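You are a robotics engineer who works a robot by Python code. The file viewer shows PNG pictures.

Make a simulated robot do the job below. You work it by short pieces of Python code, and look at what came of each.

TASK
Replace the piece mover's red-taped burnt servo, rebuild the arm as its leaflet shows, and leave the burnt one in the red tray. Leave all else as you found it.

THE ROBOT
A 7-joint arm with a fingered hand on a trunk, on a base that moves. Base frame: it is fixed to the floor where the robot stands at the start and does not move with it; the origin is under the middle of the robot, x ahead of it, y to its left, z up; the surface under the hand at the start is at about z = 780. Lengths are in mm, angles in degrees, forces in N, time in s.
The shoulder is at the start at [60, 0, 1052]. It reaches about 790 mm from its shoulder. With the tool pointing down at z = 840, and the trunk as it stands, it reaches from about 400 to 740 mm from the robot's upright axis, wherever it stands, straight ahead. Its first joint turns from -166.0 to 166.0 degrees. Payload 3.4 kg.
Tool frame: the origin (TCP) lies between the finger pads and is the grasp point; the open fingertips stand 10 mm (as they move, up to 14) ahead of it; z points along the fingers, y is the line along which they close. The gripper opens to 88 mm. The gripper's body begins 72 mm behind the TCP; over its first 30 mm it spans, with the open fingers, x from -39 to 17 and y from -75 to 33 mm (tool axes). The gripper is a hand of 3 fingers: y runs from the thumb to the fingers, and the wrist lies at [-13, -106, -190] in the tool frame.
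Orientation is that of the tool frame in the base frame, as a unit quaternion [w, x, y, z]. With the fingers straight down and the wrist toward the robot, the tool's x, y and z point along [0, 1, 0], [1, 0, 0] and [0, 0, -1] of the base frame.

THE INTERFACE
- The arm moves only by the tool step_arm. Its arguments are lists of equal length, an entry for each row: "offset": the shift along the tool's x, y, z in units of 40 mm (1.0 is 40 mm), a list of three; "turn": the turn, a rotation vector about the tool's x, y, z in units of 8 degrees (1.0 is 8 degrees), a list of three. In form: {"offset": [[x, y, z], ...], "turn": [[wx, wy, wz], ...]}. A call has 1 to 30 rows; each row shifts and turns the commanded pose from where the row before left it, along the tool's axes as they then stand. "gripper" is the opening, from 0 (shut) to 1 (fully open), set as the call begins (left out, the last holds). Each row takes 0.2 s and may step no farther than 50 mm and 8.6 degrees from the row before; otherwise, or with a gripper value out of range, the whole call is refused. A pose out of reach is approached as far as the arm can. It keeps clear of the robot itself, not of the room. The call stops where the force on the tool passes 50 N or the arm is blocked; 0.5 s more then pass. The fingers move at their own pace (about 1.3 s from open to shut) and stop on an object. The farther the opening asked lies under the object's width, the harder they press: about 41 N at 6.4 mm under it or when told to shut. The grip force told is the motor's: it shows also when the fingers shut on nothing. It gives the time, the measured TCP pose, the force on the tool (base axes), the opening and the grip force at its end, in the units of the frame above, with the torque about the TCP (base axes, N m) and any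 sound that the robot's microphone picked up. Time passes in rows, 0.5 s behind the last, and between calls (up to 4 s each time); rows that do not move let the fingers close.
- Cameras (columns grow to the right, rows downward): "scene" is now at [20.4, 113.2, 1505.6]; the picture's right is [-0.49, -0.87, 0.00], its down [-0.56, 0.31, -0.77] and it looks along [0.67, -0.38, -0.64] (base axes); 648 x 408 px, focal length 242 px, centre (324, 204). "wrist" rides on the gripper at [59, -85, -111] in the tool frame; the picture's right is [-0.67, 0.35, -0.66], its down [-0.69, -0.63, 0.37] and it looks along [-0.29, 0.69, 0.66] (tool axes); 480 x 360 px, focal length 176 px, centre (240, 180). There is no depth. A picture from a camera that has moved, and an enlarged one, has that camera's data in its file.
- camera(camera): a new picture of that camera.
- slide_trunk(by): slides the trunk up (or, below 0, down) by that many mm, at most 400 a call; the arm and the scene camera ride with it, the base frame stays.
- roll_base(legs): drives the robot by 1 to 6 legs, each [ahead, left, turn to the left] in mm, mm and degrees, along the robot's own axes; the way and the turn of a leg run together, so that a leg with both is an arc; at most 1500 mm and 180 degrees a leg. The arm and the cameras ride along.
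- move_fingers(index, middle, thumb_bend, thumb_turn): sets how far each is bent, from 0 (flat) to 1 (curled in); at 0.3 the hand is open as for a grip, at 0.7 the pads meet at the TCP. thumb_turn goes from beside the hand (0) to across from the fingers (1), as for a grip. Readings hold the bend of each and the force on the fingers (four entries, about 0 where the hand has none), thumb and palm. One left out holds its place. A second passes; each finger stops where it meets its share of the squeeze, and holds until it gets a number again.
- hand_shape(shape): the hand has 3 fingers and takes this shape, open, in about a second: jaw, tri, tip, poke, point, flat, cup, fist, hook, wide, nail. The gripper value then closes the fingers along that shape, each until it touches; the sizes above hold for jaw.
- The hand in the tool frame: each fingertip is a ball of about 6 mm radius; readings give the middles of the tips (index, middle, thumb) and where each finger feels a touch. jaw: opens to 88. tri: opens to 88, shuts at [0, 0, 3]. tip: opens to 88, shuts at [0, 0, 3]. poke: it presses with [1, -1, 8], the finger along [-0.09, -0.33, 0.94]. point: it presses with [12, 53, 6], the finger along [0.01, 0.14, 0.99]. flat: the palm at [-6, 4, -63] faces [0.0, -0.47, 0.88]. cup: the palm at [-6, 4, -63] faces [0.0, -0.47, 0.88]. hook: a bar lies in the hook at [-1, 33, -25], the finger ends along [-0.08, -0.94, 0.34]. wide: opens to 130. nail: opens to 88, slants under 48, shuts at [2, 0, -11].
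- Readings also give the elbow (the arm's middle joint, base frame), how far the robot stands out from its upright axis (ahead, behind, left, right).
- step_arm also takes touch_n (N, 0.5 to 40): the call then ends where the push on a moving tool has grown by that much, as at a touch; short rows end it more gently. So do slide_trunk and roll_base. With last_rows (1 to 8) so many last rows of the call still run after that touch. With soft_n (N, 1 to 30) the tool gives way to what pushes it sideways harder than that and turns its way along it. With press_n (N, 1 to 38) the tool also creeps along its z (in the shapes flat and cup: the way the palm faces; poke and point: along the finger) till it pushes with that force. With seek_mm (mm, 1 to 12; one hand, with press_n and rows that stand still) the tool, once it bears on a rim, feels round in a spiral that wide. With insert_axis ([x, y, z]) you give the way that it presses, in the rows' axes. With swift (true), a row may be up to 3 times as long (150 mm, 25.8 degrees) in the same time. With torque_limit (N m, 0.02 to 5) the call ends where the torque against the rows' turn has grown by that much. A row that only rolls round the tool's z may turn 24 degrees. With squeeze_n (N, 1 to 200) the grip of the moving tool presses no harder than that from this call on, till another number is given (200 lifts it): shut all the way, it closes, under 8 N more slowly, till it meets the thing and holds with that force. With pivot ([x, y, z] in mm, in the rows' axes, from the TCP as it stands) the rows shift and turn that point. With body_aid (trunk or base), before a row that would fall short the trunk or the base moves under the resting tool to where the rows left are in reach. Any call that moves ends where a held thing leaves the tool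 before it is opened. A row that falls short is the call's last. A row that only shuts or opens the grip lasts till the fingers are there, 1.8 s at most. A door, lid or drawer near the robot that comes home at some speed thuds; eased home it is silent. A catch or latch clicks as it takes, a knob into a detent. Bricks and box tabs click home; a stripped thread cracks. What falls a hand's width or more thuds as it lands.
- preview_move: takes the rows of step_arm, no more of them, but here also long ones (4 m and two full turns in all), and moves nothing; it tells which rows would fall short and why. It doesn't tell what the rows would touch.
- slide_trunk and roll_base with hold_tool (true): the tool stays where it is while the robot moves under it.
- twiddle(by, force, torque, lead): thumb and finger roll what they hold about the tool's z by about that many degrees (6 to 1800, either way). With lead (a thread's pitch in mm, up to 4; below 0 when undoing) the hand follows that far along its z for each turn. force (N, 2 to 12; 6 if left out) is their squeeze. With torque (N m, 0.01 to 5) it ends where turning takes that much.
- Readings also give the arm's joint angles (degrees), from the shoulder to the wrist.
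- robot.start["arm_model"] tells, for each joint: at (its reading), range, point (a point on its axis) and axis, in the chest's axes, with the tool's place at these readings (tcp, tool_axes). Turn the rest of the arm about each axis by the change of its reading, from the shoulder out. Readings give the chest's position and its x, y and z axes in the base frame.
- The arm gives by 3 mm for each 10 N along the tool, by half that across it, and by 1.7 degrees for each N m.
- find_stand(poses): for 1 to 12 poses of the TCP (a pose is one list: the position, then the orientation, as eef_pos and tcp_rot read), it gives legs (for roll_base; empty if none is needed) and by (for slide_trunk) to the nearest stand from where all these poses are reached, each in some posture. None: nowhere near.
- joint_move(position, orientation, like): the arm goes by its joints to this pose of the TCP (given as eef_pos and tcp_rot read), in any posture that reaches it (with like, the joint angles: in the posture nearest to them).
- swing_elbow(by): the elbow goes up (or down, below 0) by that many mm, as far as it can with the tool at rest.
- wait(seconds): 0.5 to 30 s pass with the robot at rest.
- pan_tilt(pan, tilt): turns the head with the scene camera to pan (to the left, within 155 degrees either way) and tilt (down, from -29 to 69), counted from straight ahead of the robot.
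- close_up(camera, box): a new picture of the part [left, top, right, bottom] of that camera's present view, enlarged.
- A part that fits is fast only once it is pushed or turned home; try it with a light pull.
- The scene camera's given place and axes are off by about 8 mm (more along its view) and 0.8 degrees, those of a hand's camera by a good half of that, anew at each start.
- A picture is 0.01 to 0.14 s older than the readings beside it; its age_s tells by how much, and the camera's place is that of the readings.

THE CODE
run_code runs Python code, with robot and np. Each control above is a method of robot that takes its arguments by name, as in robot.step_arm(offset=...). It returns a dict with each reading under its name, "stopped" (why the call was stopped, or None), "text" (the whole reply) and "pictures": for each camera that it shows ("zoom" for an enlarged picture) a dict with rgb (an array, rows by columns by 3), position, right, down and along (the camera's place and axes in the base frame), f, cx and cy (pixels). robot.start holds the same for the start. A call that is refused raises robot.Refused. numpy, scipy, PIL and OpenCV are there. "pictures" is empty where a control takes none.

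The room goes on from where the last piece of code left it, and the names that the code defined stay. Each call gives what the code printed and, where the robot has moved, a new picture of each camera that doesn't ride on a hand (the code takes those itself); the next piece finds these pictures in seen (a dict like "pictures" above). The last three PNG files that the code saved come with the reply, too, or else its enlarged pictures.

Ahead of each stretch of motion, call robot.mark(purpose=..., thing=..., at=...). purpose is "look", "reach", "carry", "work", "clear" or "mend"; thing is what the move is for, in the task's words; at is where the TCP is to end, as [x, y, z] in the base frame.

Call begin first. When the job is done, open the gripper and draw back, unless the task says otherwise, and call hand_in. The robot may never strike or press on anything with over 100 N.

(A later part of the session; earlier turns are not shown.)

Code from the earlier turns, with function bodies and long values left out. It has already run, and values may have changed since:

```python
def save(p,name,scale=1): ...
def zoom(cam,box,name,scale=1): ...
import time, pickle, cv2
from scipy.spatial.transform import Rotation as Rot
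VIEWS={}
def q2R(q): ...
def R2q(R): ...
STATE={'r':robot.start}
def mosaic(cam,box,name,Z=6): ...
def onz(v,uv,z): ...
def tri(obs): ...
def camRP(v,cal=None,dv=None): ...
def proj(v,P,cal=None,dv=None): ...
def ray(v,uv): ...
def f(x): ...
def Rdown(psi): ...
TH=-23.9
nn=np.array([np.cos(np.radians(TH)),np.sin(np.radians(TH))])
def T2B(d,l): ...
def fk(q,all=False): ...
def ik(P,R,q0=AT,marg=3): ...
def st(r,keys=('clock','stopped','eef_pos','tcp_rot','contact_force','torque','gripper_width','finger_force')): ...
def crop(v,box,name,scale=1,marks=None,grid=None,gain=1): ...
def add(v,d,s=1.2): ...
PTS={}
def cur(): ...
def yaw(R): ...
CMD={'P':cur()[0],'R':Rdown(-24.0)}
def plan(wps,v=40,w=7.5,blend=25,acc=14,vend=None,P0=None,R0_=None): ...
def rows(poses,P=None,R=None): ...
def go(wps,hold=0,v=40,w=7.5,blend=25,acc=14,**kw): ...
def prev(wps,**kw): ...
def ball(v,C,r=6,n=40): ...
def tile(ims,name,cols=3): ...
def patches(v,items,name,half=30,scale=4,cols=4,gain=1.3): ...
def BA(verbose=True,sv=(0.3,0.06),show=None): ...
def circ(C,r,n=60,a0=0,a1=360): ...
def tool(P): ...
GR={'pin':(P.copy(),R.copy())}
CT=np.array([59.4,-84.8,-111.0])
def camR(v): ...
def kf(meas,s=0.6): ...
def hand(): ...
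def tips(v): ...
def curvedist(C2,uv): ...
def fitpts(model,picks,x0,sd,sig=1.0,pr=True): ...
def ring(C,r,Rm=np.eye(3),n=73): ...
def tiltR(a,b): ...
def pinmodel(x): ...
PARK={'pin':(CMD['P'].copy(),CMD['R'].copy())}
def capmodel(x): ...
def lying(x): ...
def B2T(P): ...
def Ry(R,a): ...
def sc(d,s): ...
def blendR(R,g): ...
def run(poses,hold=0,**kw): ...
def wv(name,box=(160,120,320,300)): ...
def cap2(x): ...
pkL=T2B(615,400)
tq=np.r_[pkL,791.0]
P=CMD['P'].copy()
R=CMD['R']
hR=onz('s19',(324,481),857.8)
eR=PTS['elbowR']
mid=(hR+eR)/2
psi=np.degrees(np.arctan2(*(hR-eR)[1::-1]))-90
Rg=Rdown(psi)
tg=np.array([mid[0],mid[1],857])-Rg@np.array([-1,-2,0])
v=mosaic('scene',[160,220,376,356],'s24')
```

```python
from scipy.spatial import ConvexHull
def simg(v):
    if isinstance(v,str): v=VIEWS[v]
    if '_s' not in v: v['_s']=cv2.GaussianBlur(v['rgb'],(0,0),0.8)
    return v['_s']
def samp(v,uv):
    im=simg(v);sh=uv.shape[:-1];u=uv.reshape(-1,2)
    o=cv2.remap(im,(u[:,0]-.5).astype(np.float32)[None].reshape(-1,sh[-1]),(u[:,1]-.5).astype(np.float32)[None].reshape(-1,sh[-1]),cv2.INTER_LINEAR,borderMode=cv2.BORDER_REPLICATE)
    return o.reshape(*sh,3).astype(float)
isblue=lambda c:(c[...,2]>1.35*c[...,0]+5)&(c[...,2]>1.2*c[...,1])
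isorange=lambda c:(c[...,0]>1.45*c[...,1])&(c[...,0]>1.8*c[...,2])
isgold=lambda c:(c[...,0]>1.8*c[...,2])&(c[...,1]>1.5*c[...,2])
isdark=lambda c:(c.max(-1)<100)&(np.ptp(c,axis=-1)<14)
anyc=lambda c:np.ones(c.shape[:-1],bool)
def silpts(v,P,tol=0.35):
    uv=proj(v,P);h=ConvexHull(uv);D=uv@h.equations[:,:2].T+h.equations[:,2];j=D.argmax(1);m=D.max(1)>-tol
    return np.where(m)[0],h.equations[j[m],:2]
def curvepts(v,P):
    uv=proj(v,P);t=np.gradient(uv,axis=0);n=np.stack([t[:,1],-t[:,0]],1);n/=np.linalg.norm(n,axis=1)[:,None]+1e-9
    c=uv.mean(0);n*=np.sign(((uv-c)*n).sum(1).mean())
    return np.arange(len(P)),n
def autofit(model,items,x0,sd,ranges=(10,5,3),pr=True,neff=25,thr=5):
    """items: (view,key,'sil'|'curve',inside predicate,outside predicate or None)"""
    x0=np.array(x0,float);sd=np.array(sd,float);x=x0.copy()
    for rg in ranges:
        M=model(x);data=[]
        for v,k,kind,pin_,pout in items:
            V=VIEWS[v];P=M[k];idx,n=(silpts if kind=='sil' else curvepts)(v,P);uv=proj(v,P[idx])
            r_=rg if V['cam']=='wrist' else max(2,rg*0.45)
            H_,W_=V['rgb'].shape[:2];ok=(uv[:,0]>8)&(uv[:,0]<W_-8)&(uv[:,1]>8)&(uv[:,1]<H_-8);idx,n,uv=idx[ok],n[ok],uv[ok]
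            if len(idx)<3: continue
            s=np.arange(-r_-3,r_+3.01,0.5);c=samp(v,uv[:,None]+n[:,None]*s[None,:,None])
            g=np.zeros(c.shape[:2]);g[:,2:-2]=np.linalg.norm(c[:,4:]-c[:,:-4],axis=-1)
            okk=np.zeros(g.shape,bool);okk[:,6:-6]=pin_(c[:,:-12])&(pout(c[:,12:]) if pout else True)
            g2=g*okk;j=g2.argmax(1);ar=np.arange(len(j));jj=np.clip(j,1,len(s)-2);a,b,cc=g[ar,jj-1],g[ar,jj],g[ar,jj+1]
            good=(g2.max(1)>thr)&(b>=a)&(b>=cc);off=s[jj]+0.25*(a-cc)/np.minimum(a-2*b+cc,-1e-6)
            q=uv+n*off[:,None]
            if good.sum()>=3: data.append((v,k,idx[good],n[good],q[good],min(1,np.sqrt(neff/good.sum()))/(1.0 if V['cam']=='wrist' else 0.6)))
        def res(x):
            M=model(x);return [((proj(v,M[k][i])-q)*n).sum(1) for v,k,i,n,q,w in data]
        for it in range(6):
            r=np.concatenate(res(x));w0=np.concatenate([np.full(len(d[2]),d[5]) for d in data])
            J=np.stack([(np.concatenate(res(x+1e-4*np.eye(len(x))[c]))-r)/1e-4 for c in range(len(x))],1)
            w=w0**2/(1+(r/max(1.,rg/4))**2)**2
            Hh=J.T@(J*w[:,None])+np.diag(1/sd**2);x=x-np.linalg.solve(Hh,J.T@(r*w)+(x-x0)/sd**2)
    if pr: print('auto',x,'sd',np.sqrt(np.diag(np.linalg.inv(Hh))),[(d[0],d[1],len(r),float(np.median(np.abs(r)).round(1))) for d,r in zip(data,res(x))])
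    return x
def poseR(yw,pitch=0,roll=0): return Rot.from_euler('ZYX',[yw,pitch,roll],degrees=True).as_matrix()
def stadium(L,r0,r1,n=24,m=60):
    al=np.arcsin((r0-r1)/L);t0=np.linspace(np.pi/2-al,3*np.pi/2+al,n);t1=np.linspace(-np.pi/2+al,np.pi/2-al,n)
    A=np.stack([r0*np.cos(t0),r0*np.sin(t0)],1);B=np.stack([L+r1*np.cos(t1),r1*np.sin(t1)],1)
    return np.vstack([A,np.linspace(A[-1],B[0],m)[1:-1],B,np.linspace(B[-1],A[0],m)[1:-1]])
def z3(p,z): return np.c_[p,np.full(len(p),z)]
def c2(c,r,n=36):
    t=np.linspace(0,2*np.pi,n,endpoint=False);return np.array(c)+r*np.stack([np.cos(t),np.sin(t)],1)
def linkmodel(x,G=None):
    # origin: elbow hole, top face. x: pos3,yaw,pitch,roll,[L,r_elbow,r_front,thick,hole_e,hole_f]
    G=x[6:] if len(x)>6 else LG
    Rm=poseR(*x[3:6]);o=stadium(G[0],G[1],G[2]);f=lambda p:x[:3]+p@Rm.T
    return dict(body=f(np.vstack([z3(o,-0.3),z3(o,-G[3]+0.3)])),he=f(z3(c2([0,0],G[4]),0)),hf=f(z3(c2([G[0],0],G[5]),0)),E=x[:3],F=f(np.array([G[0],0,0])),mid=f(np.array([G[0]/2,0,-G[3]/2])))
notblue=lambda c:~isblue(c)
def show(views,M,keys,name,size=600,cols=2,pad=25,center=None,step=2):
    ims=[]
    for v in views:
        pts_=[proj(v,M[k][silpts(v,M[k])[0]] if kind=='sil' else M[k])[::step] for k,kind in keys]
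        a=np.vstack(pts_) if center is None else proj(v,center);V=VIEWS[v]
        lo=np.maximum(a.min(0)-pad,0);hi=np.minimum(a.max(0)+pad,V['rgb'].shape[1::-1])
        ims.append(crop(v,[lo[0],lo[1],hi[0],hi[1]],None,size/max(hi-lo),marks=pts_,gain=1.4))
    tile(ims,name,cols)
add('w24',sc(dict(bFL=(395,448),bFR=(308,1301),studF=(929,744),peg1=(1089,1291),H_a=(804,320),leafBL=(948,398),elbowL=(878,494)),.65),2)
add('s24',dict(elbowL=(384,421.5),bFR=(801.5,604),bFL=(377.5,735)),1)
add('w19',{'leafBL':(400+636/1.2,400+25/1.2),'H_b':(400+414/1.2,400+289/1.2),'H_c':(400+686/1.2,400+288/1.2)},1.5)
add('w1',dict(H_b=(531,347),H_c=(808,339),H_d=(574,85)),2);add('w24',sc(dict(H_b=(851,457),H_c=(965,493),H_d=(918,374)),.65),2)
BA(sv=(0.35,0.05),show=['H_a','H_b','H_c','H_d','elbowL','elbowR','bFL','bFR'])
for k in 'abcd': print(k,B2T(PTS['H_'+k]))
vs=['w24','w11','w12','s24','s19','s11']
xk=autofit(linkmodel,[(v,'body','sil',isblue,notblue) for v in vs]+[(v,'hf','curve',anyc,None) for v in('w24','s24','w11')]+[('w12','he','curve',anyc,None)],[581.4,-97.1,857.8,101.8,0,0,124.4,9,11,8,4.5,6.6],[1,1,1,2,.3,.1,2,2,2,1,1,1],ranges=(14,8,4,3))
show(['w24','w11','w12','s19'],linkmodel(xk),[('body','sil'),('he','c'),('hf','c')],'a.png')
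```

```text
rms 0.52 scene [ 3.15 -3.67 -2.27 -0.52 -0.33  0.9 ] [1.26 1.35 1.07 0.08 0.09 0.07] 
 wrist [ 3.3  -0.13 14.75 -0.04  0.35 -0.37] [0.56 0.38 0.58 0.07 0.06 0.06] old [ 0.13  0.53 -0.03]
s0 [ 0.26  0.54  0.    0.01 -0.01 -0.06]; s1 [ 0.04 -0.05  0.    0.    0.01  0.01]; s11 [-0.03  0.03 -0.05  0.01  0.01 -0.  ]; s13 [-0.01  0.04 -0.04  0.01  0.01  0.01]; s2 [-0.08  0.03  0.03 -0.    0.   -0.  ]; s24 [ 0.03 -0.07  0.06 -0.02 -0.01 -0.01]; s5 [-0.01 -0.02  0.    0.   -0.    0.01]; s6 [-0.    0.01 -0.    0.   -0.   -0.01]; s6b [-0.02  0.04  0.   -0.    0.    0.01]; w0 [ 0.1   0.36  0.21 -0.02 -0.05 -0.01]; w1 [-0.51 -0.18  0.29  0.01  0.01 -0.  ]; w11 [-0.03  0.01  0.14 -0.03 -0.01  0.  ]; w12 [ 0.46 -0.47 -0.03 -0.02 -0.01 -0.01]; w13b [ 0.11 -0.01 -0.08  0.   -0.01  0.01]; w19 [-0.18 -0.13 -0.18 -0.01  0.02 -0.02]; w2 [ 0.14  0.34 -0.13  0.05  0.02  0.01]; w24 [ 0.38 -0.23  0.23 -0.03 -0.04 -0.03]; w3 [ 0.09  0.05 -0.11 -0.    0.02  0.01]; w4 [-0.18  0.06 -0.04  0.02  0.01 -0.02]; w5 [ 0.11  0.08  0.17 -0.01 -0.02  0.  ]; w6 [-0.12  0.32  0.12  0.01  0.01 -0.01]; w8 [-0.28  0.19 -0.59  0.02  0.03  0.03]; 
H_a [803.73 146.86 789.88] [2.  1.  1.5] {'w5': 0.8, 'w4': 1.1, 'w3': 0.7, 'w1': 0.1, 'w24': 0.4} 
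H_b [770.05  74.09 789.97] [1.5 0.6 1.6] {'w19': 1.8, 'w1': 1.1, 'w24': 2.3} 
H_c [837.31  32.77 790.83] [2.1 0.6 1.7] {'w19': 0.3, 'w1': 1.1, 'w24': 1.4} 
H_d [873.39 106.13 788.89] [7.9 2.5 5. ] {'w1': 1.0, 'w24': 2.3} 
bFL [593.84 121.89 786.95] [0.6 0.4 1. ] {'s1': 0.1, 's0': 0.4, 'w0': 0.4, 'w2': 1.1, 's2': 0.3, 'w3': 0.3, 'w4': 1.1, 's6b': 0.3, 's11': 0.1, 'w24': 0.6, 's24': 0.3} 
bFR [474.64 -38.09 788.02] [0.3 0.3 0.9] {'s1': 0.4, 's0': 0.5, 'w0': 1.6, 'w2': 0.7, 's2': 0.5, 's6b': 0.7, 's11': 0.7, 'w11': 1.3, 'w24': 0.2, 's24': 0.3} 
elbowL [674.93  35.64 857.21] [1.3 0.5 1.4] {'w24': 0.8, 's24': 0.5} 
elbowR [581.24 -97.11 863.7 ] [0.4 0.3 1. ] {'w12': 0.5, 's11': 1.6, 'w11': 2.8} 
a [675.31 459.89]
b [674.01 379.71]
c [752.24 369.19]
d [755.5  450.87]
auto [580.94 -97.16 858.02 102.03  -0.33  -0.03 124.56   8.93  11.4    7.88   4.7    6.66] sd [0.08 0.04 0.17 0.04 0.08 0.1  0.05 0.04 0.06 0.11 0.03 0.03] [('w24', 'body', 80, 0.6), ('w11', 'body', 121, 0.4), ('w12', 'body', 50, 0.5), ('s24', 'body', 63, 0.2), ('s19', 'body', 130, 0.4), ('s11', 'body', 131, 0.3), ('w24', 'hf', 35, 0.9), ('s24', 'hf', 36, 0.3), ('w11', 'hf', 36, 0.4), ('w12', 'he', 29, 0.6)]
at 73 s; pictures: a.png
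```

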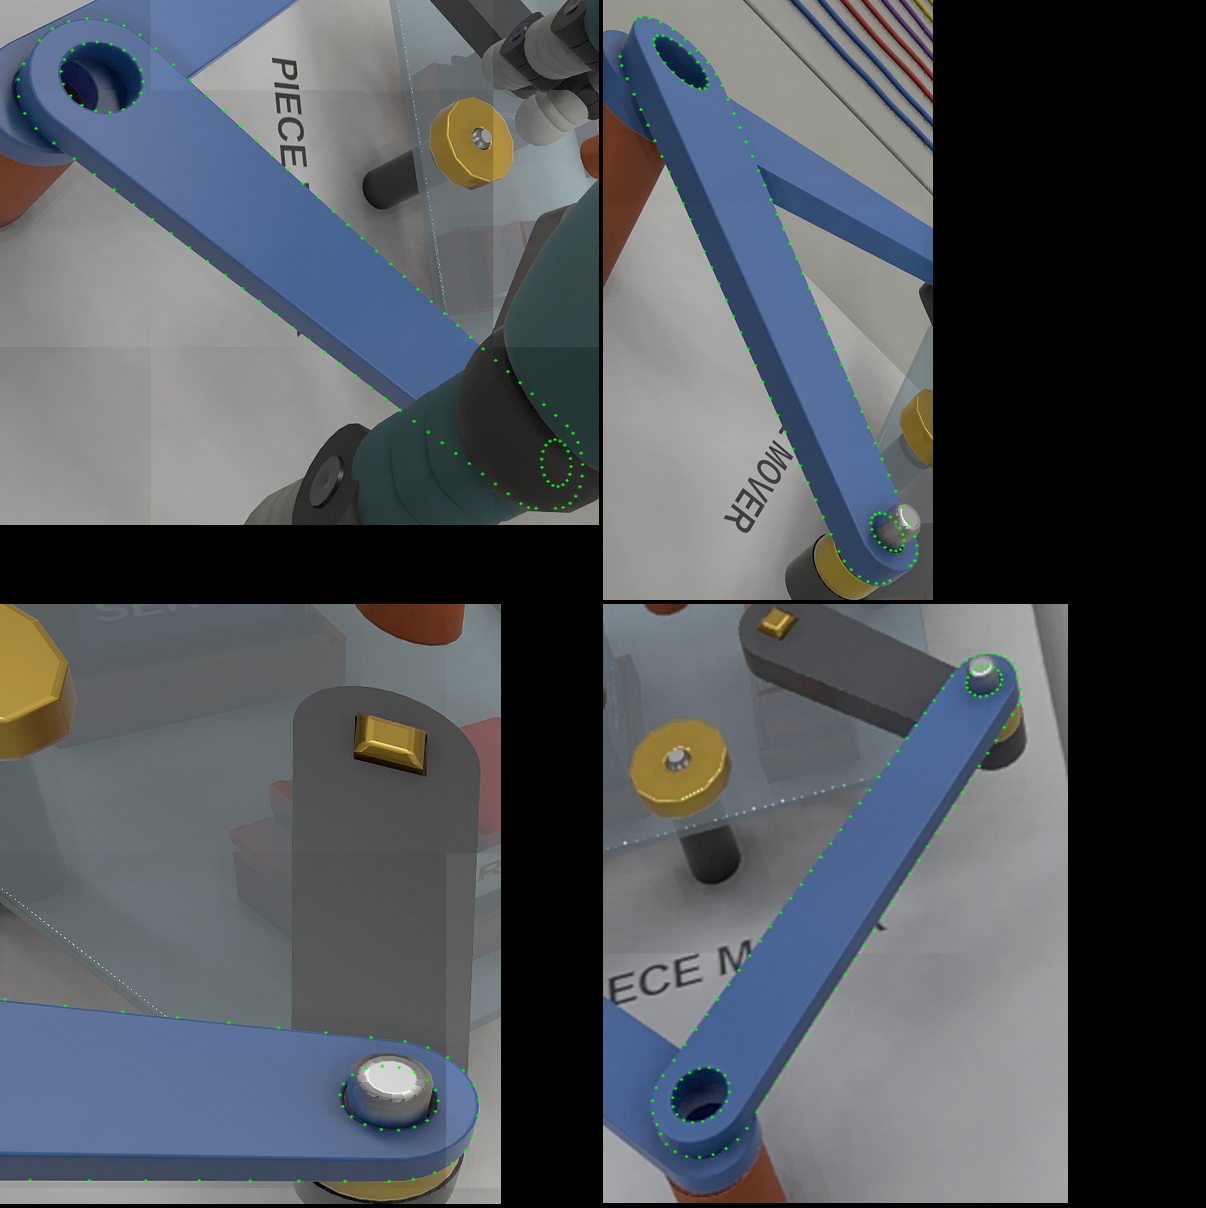

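```python
LG=np.array([124.6,8.95,11.4,7.9,4.7,6.65])
Rg=Rdown(102.03-90);ax=np.array([np.cos(np.radians(102.03)),np.sin(np.radians(102.03)),0])
cm_=xk[:3]+ax*64.5;tg=np.array([cm_[0],cm_[1],857.0])-Rg@np.array([-1,-2,0])
go([(tg+[0,0,14],Rg),(tg,Rg)],v=9,acc=5,blend=5,gripper=0.45)
run([],hold=4,gripper=0,squeeze_n=10);hand()
v=wv('w25',(80,60,320,300))
GR['linkR']=(CMD['P'].copy(),CMD['R'].copy())
x=autofit(linkmodel,[('w25','body','sil',isblue,notblue),('w25','hf','curve',anyc,None)],xk[:6],[1,1,.2,1,.2,.2],ranges=(20,10,4,3))
crop(v,[0,300,1100,1300],'a.png',1,marks=[proj(v,linkmodel(x)['hf'])],gain=1.3)
```

```text
t 74.5 stop: None | P [568.4 -32.7 857.8] est [568.97 -32.69 857.25] yaw 11.93 tilt [-0.16 -0.02] err [-0.84 -0.02  0.8 ] F [-0.2 -0.2 -0.7] T [-0.03, -0.01, 0.03] w 39.4 ff 0.0
t 76.7 stop: None | P [568.2 -32.3 857.5] est [568.78 -32.59 857.31] yaw 11.93 tilt [-0.18  0.14] err [-0.77  0.39  0.25] F [ 0.09 -0.04  0.15] T [0.02, -0.02, 0.0] w 14.3 ff 9.7
  >> ['touch: [[5.7, 7.5, 3.3], [-9.7, 6.6, 3.2], [-0.2, -14.0, 2.5]]']
{'shape': 'jaw', 'bend': [0.66, 0.65, 0.6, 1.0], 'finger forces': [7.8, 2.8, 0.0, 0.1, 10.6, 0.0], 'fingertips': [[5.9, 9.5, 4.1], [-10.1, 10.2, 2.8], [-0.3, -16.8, 1.9]], 'joint angles': [55.8, 29.7, 60.7, 132.6, -41.7, 3.2, -0.4], "joints allow a turn about the tool's z of": [10.0, -190.0], 'trunk travel left (down, up)': [-525.0, 65.0]}
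auto [581.39 -95.73 857.99 102.84  -0.35  -0.02] sd [0.07 0.07 0.08 0.12 0.17 0.19] [('w25', 'body', 23, 0.1), ('w25', 'hf', 13, 1.1)]
at 77 s; pictures: scene, a.png
```

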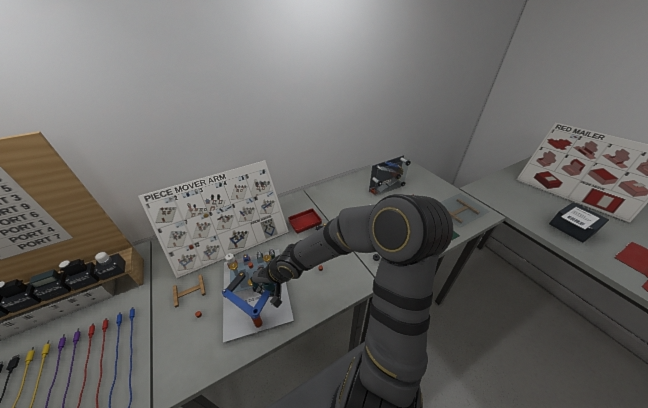

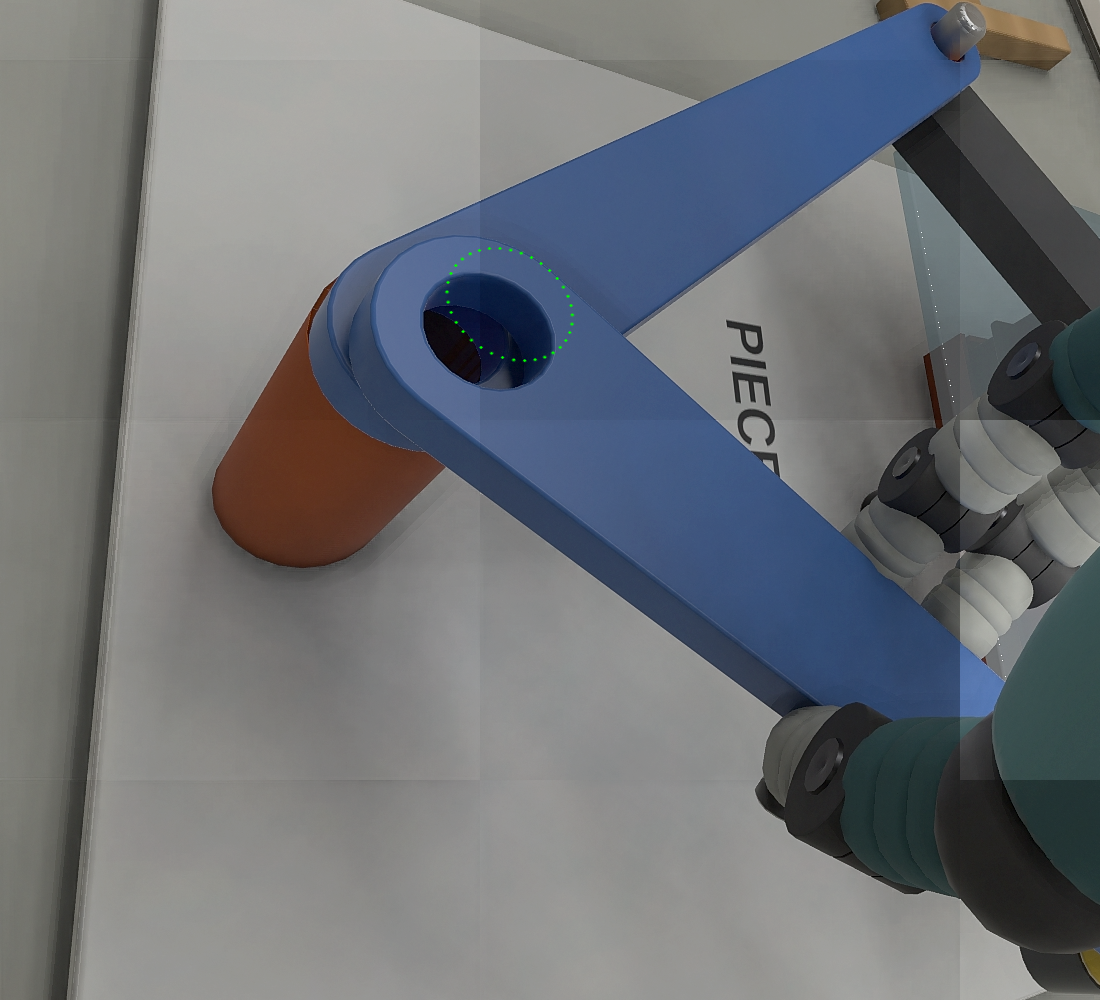

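```python
P=CMD['P'].copy();R=CMD['R']
Rh=Rdown(-6+TH);ph=np.r_[T2B(738,410),797.3];th=ph-Rh@np.array([0,-3.4,0])
robot.mark(purpose='carry',thing='upper blue link, to the H-shaped rest',at=list(th))
go([(P+[0,0,22],R)],v=6,acc=3,touch_n=5);hand()
v=wv('w26',(80,60,320,300))
x0=np.r_[xk[:3]+[0,0,22],103.8,0,0]
x=autofit(linkmodel,[('w26','body','sil',isblue,notblue),('w26','hf','curve',anyc,None)],x0,[1,1,1,1,1,1],ranges=(30,20,10,4,3))
crop(v,[0,300,1100,1300],'a.png',1,marks=[proj(v,linkmodel(x)['hf']),proj(v,linkmodel(x)['body'][::3])],gain=1.3)
prev([(P+[30,20,32],R),(th+[-40,-30,80],Rh),(th,Rh)])
```

```text
t 78.3 stop: None | P [568.6 -33.1 879. ] est [568.91 -32.93 879.23] yaw 11.93 tilt [-0.16 -0.02] err [-0.38 -0.21 -0.28] F [ 0.5 -0.3 -0.7] T [0.02, 0.01, 0.03] w 14.4 ff 10.4
  >> ['touch: [[6.3, 6.6, 3.7], [-10.1, 6.9, 3.9], [-0.4, -12.2, 1.5]]']
{'shape': 'jaw', 'bend': [0.66, 0.65, 0.6, 1.0], 'finger forces': [7.9, 2.7, 0.0, 0.0, 10.4, 0.0], 'fingertips': [[5.9, 9.5, 4.1], [-10.1, 10.2, 2.8], [-0.3, -16.8, 1.9]], 'joint angles': [64.0, 29.8, 70.2, 132.4, -40.1, 8.1, -1.7], "joints allow a turn about the tool's z of": [10.0, -190.0], 'trunk travel left (down, up)': [-525.0, 65.0]}
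auto [582.13 -95.83 880.1  105.44   0.06   0.01] sd [0.1  0.04 0.1  0.11 0.14 0.68] [('w26', 'body', 89, 0.3), ('w26', 'hf', 31, 1.1)]
12 every row is in reach
fingertips at the last pose, as now bent (base frame): [[855.0, 75.0, 794.0], [848.0, 60.0, 795.0], [829.0, 83.0, 796.0]]
at 78 s; pictures: scene, a.png
```

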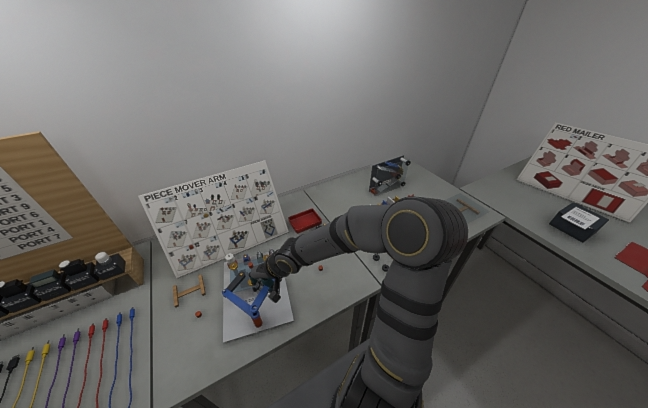

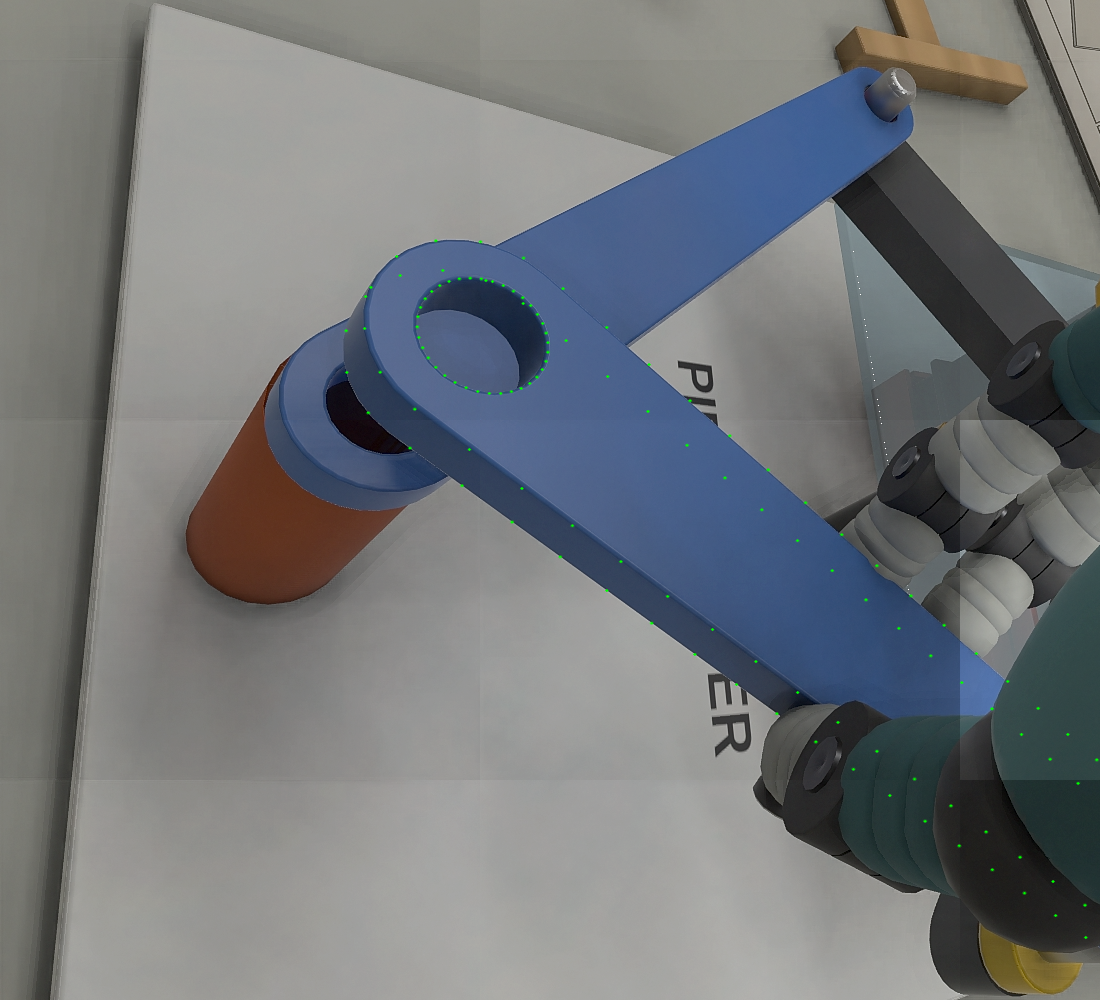

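```python
def inhand(v,x):
    V=VIEWS[v];dv=V.get('dv',np.zeros(6));R=V['R']
    return (x[:3]-V['tcp']-dv[:3])@R,R.T@poseR(*x[3:6])
IH={'linkR':inhand('w26',x)};print(IH)
P=CMD['P'].copy();R=CMD['R']
Rh=Rdown(-33.4);th=np.r_[T2B(738,411),797.0]-Rh@np.array([0,-3.4,0])
go([(P+[40,20,8],R),(th+[-28,-8,85],Rh),(th+[0,0,14],Rh)],blend=35)
v=wv('w27',(0,60,320,300));crop(v,[0,0,1920,1440],'a.png',0.65,gain=1.3)
```

```text
{'linkR': (array([-64.42,  -0.25,  -1.24]), array([[ 1.  , -0.06,  0.  ],
       [-0.06, -1.  , -0.01],
       [ 0.  ,  0.01, -1.  ]]))}
t 81.8 stop: None | P [843.9  75.4 812. ] est [843.93  75.31 811.83] yaw -33.18 tilt [ 0.16 -0.05] err [-0.17  0.51  1.  ] F [ 0.3  0.  -1.4] T [-0.01, 0.0, 0.0] w 14.4 ff 9.6
  >> ['touch: [[6.3, 6.9, 3.9], [-10.2, 7.2, 3.3], [1.3, -12.9, 2.9]]']
at 82 s; pictures: scene, a.png
```

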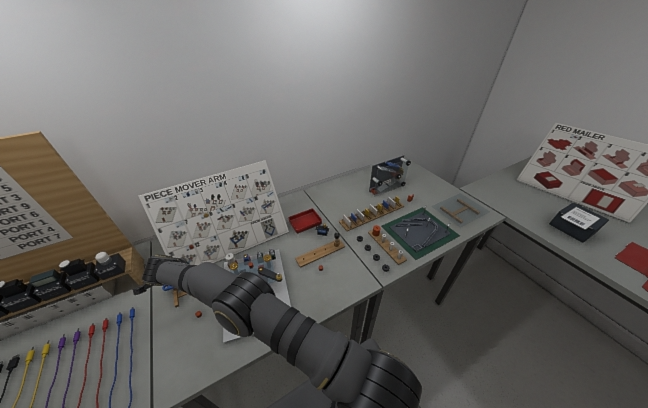

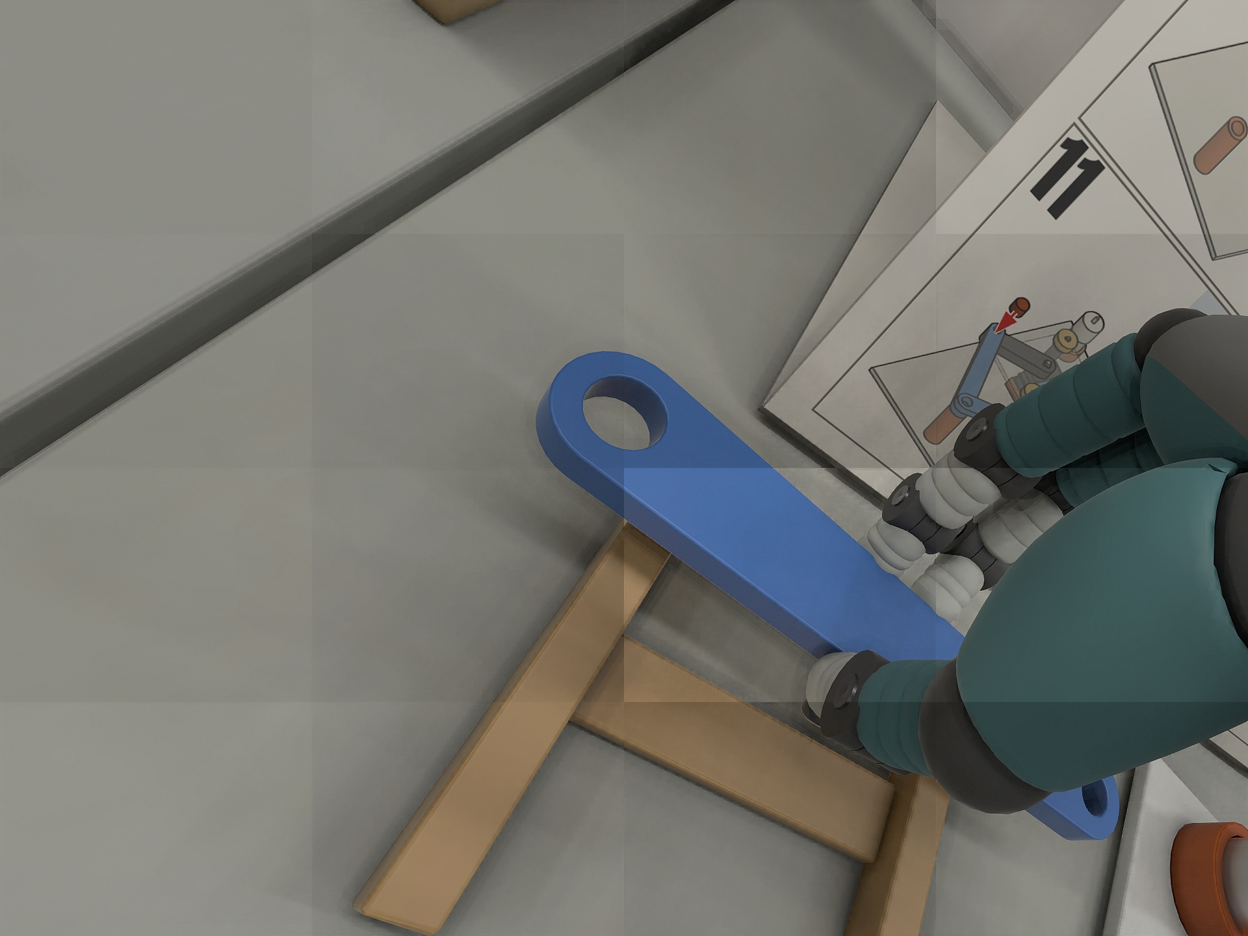

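```python
print([B2T(onz('w27',np.array(u)/0.65,z)) for u,z in[((362,911),790),((625,523),790),((571,720),786),((872,861),786),((628,637),786)]])
go([(CMD['P']*[1,1,0]+[0,0,795.5]+np.r_[-1.5*nn,0],None)],v=5,acc=4,touch_n=2.5);hand()
PARK['linkR']=(CMD['P'].copy(),CMD['R'].copy())
robot.mark(purpose='clear',thing='upper blue link',at=list(CMD['P']+[0,0,60]))
run([],hold=1,gripper=0.42)
v=wv('w28',(80,120,320,300))
xL=autofit(linkmodel,[(v,'body','sil',isblue,notblue) for v in('w24','w25','w26','s24')]+[('w26','he','curve',anyc,None)],[675,35.6,850,183.3,0,0],[1,1,.5,1,.3,.1],ranges=(14,8,4,3))
axL=poseR(xL[3])[:,0];cmL=xL[:3]+axL*64.5
Rg=Rdown(xL[3]-180-90);tg=np.array([cmL[0],cmL[1],849.0])-Rg@np.array([-1,-3.3,0]);print(tg,yaw(Rg))
P=CMD['P'].copy();R=CMD['R']
robot.mark(purpose='reach',thing='lower (left) blue link',at=list(tg))
go([(P+[-6,0,85],R),(tg+[25,10,40],Rg),(tg+[0,0,22],Rg)],blend=25);hand()
v=wv('w29',(0,60,320,300))
x=autofit(linkmodel,[('w29','body','sil',isblue,notblue),('w29','he','curve',anyc,None)],xL,[1,1,.2,.3,.2,.2],ranges=(14,8,4,3))
crop(v,[0,0,1920,1440],'a.png',0.65,marks=[proj(v,linkmodel(x)['he']),proj(v,linkmodel(x)['body'][::3])],gain=1.3)
```

```text
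[array([674.99, 459.35]), array([737.93, 459.11]), array([705.44, 448.35]), array([705.41, 381.99]), array([721.49, 447.19])]
t 83.5 stop: stopped in row 5: the force on the tool changed by as much as was asked; the commanded pose now lies on the row's line, as far along as the tool got | P [843.2  76.1 799.1] est [842.85  75.75 799.12] yaw -33.18 tilt [ 0.16 -0.05] err [0.66 0.22 3.6 ] F [ 0.6 -0.4  0.5] T [0.0, -0.01, 0.01] w 14.5 ff 10.0
  >> ['touch: [[5.4, 7.6, 3.7], [-9.8, 7.5, 3.4], [0.5, -13.4, 2.0]]']
{'shape': 'jaw', 'bend': [0.66, 0.66, 0.6, 1.0], 'finger forces': [7.9, 2.7, 0.0, 0.0, 10.3, 0.0], 'fingertips': [[5.9, 9.5, 4.1], [-10.1, 10.2, 2.8], [-0.3, -16.8, 1.9]], 'joint angles': [-30.0, 74.9, 5.5, 39.7, -43.0, 42.9, 65.8], "joints allow a turn about the tool's z of": [10.0, -70.0], 'trunk travel left (down, up)': [-525.0, 65.0]}
t 84.8 stop: None | P [843.4  75.4 798.1] est [842.99  75.66 798.85] yaw -33.18 tilt [ 0.16 -0.05] err [ 0.55 -0.35 -1.02] F [ 0.14  0.32 -0.06] T [0.04, -0.02, 0.0] w 36.7 ff 0.1
auto [673.93  36.07 849.88 183.87  -0.85   0.01] sd [0.1  0.05 0.1  0.04 0.09 0.1 ] [('w24', 'body', 85, 2.8), ('w25', 'body', 138, 0.6), ('w26', 'body', 124, 0.7), ('s24', 'body', 142, 0.6), ('w26', 'he', 32, 0.6)]
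[610.79  28.5  849.  ] -86.13459189978087
t 87.9 stop: None | P [609.1  28.3 871. ] est [609.46  28.34 871.  ] yaw -86.10 tilt [0.23 0.01] err [-1.69 -0.2   0.  ] F [ 0.2 -0.3 -0.6] T [0.02, 0.0, -0.01] w 36.6 ff 0.0
{'shape': 'jaw', 'bend': [0.53, 0.53, 0.53, 1.0], 'finger forces': [0.0, 0.0, 0.0, 0.1, 0.0, 0.1], 'fingertips': [[4.3, 24.8, 3.7], [-9.7, 24.8, 2.5], [-0.2, -24.7, 3.3]], 'joint angles': [-45.0, 30.8, -10.0, 105.1, -38.5, 56.9, 123.4], "joints allow a turn about the tool's z of": [120.0, -70.0], 'trunk travel left (down, up)': [-525.0, 65.0]}
auto [676.    35.77 849.85 183.58  -0.69  -0.02] sd [0.04 0.09 0.17 0.08 0.14 0.19] [('w29', 'body', 119, 0.1), ('w29', 'he', 28, 0.7)]
at 88 s; pictures: scene, a.png
```

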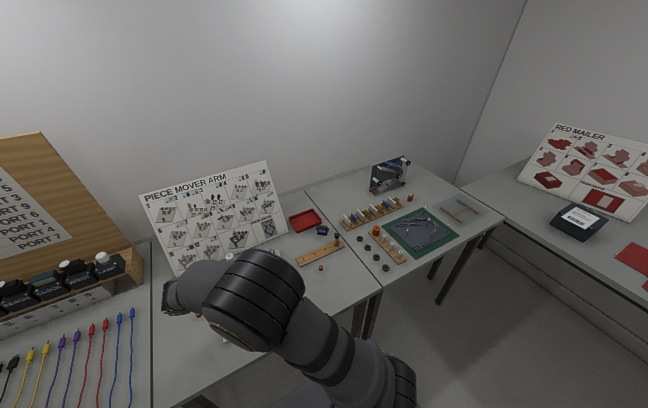

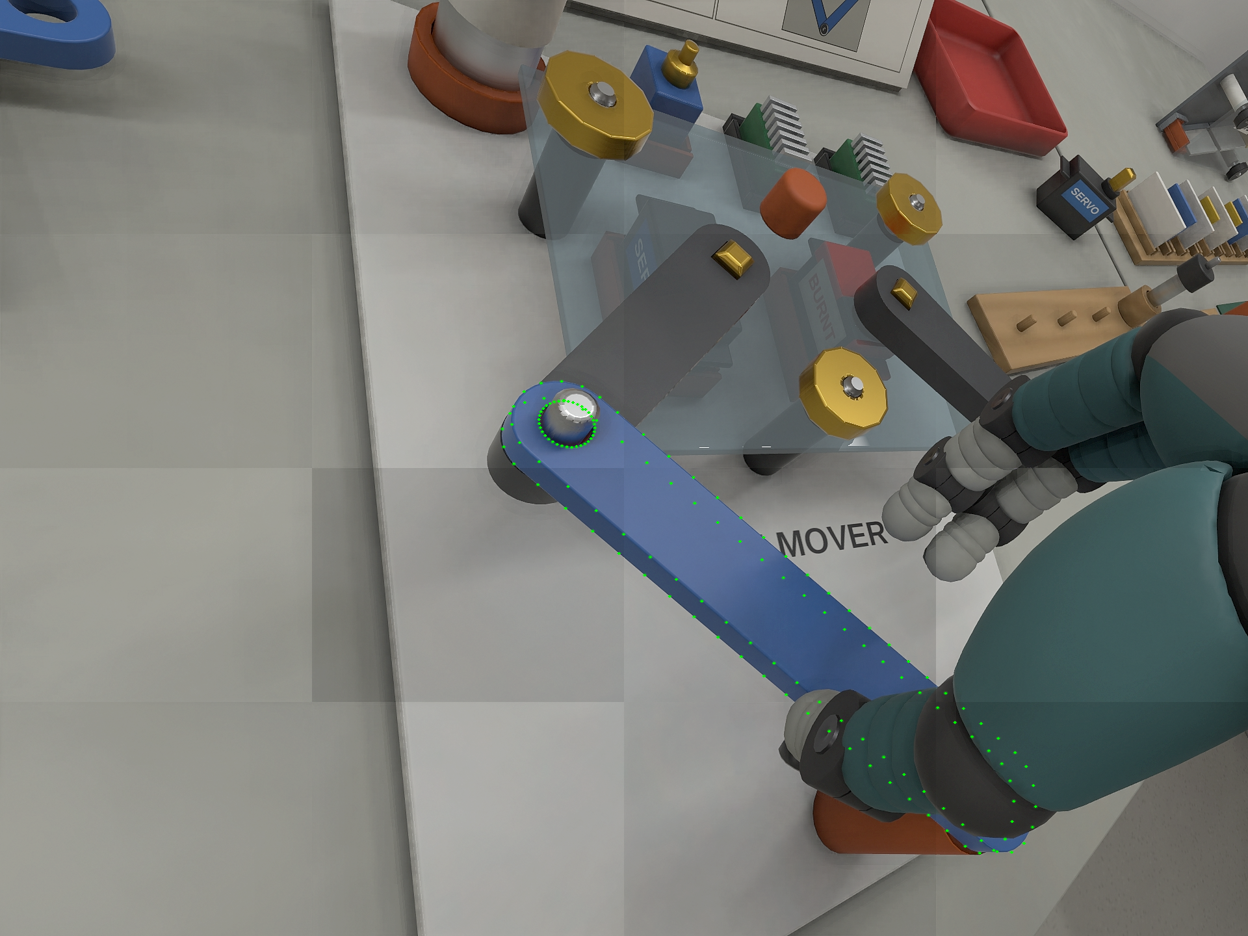

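```python
xL=x.copy();axL=poseR(xL[3])[:,0];cmL=xL[:3]+axL*64.5
Rg=Rdown(xL[3]-270-1.4);tg=np.array([cmL[0],cmL[1],849.3])-Rg@np.array([-1,-3.2,0])
go([(tg+[0,0,10],Rg),(tg,Rg)],v=9,acc=5,blend=4)
run([],hold=3,gripper=0,squeeze_n=10);hand()
GR['linkL']=(CMD['P'].copy(),CMD['R'].copy())
P=CMD['P'].copy();R=CMD['R']
robot.mark(purpose='carry',thing='lower blue link, to the H-shaped rest',at=list(np.r_[T2B(689,413),799]))
if STATE['r']['gripper_width']>10:
    go([(P+[0,0,26],R)],v=6,acc=3,touch_n=5);hand()
v=wv('w30',(80,60,320,300))
x=autofit(linkmodel,[('w30','body','sil',isblue,notblue),('w30','he','curve',anyc,None)],np.r_[xL[:3]+[0,0,26],xL[3],0,0],[1,1,1,1,1,1],ranges=(30,20,10,4,3))
IH['linkL']=inhand('w30',x);print(IH['linkL'])
crop(v,[0,0,1440,1440],'a.png',0.8,marks=[proj(v,linkmodel(x)['he']),proj(v,linkmodel(x)['body'][::3])],gain=1.3)
```

```text
t 89.2 stop: None | P [614.4  27.7 850.3] est [613.28  28.3  849.62] yaw -87.71 tilt [ 0.12 -0.11] err [ 1.65 -0.88  1.  ] F [ 0.2  0.  -0.9] T [-0.03, -0.01, 0.0] w 36.6 ff 0.1
t 91.0 stop: None | P [614.3  27.7 850.1] est [613.53  28.15 849.74] yaw -87.71 tilt [ 0.12 -0.11] err [ 1.02 -0.6   0.48] F [ 0.24 -0.1   0.07] T [0.0, -0.01, -0.03] w 13.6 ff 9.6
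  >> ['touch: [[5.3, 8.1, 3.7], [-9.4, 9.2, 2.8], [0.0, -11.6, 2.8]]']
{'shape': 'jaw', 'bend': [0.65, 0.64, 0.62, 1.0], 'finger forces': [7.6, 2.8, 0.0, 0.1, 10.3, 0.0], 'fingertips': [[5.3, 11.5, 3.5], [-8.3, 13.0, 2.0], [-0.5, -16.6, 2.8]], 'joint angles': [-43.1, 35.1, -7.9, 102.8, -39.3, 56.5, 126.5], "joints allow a turn about the tool's z of": [110.0, -60.0], 'trunk travel left (down, up)': [-525.0, 65.0]}
t 92.8 stop: None | P [615.1  27.8 875.4] est [613.88  28.08 875.66] yaw -87.71 tilt [ 0.12 -0.11] err [ 1.57 -0.35 -0.34] F [-0.2  0.  -0.2] T [0.06, 0.0, -0.03] w 13.6 ff 10.0
  >> ['touch: [[5.0, 8.1, 4.5], [-8.8, 9.0, 2.4], [0.7, -12.0, 2.5]]']
{'shape': 'jaw', 'bend': [0.65, 0.64, 0.62, 1.0], 'finger forces': [7.3, 2.8, 0.1, 0.1, 10.2, 0.0], 'fingertips': [[5.3, 11.5, 3.5], [-8.3, 13.0, 2.0], [-0.5, -16.6, 2.8]], 'joint angles': [-43.0, 31.4, -7.8, 103.0, -38.5, 59.4, 124.0], "joints allow a turn about the tool's z of": [110.0, -360.0], 'trunk travel left (down, up)': [-525.0, 65.0]}
auto [675.6   35.84 875.73 184.62  -0.53  -0.35] sd [0.06 0.19 0.31 0.1  0.15 0.5 ] [('w30', 'body', 110, 0.2), ('w30', 'he', 36, 1.0)]
(array([62.02, -5.02,  0.05]), array([[-1.  ,  0.04,  0.01],
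       [ 0.04,  1.  ,  0.01],
       [-0.01,  0.01, -1.  ]]))
at 93 s; pictures: scene, a.png
```

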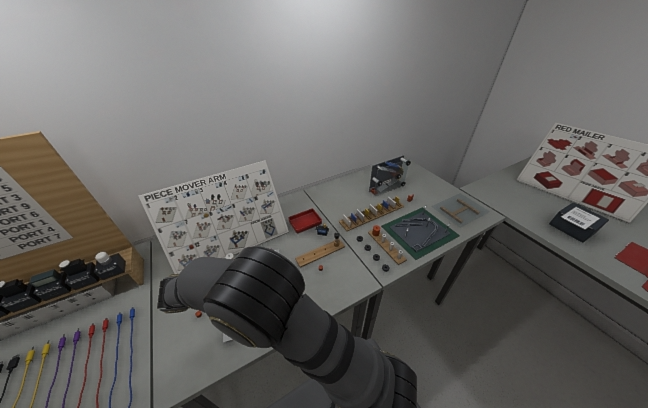

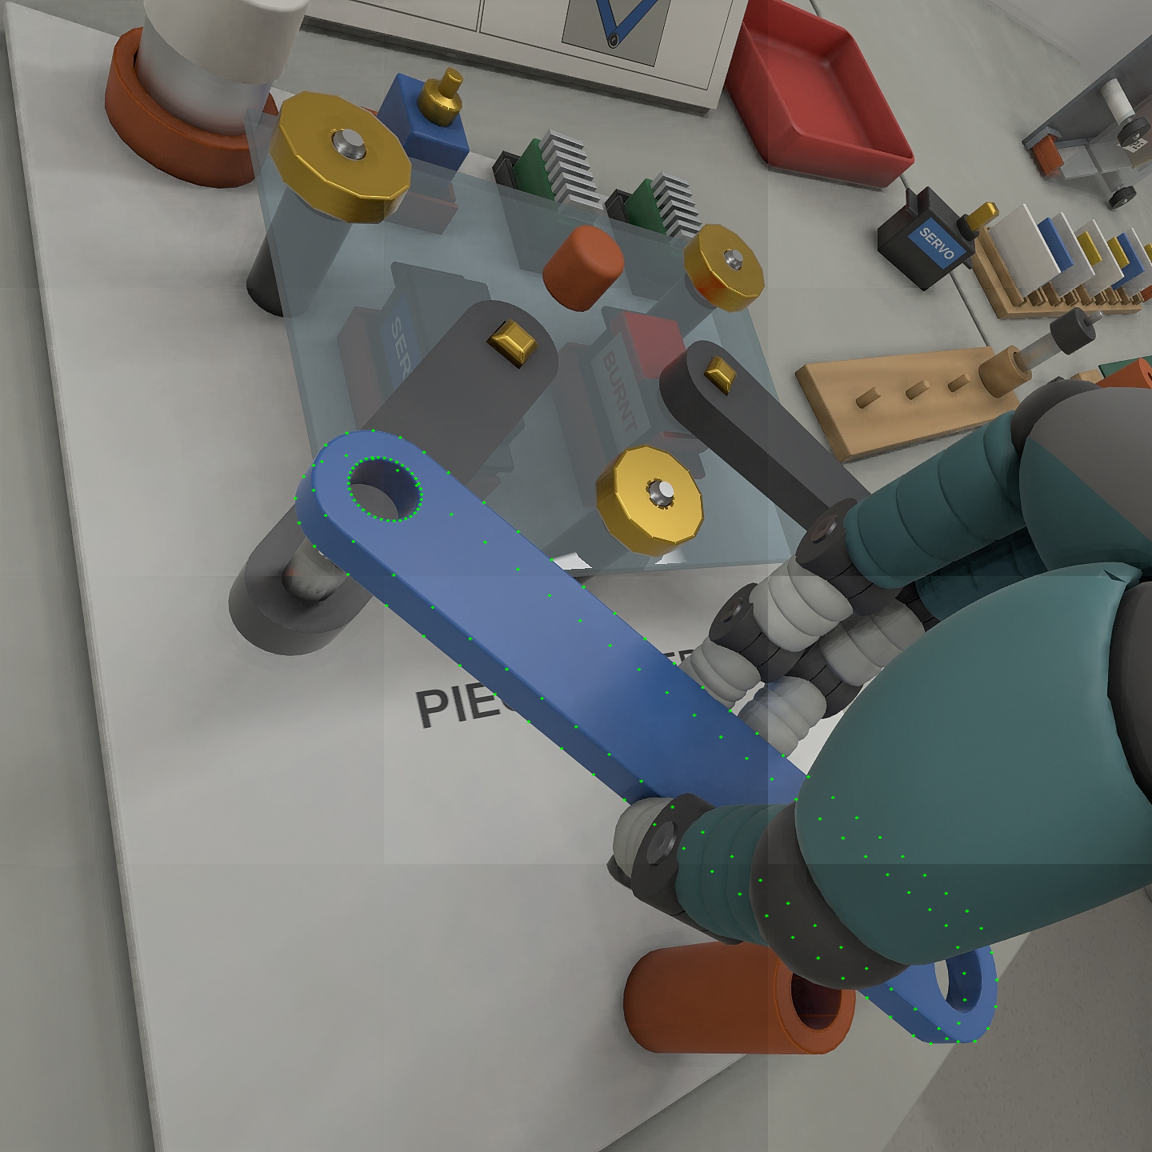

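```python
K=['studL','studR','studF','blue','leafBR','peg1','peg3','bBL']
patches('w29',{k:proj('w29',PTS[k]) for k in K},'a.png',half=25,scale=6)
patches('w30',{k:proj('w30',PTS[k]) for k in K},'b.png',half=25,scale=6)
for n in('w29','w30'):
    v=VIEWS[n];print(v['tcp'],v['state']['eef_pos'],v['rawpos']-v['R']@CT,{k:proj(n,PTS[k]).round(1).tolist() for k in K})
```

```text
[609.37  27.89 871.18] [609.1, 28.3, 871.0] [609.27  27.32 871.4 ] {'studL': [935.6, 144.8], 'studR': [1417.8, 310.3], 'studF': [1318.1, 594.9], 'blue': [1069.9, 77.2], 'leafBR': [1395.0, 139.1], 'peg1': [1589.5, 491.7], 'peg3': [1704.6, 478.6], 'bBL': [506.3, -25.5]}
[613.84  28.25 875.51] [615.1, 27.8, 875.4] [613.65  29.06 874.79] {'studL': [446.1, 181.0], 'studR': [924.2, 325.4], 'studF': [832.6, 617.8], 'blue': [574.8, 101.1], 'leafBR': [896.1, 141.3], 'peg1': [1095.2, 493.6], 'peg3': [1208.4, 475.8], 'bBL': [7.1, 7.5]}
at 93 s; pictures: a.png, b.png
```

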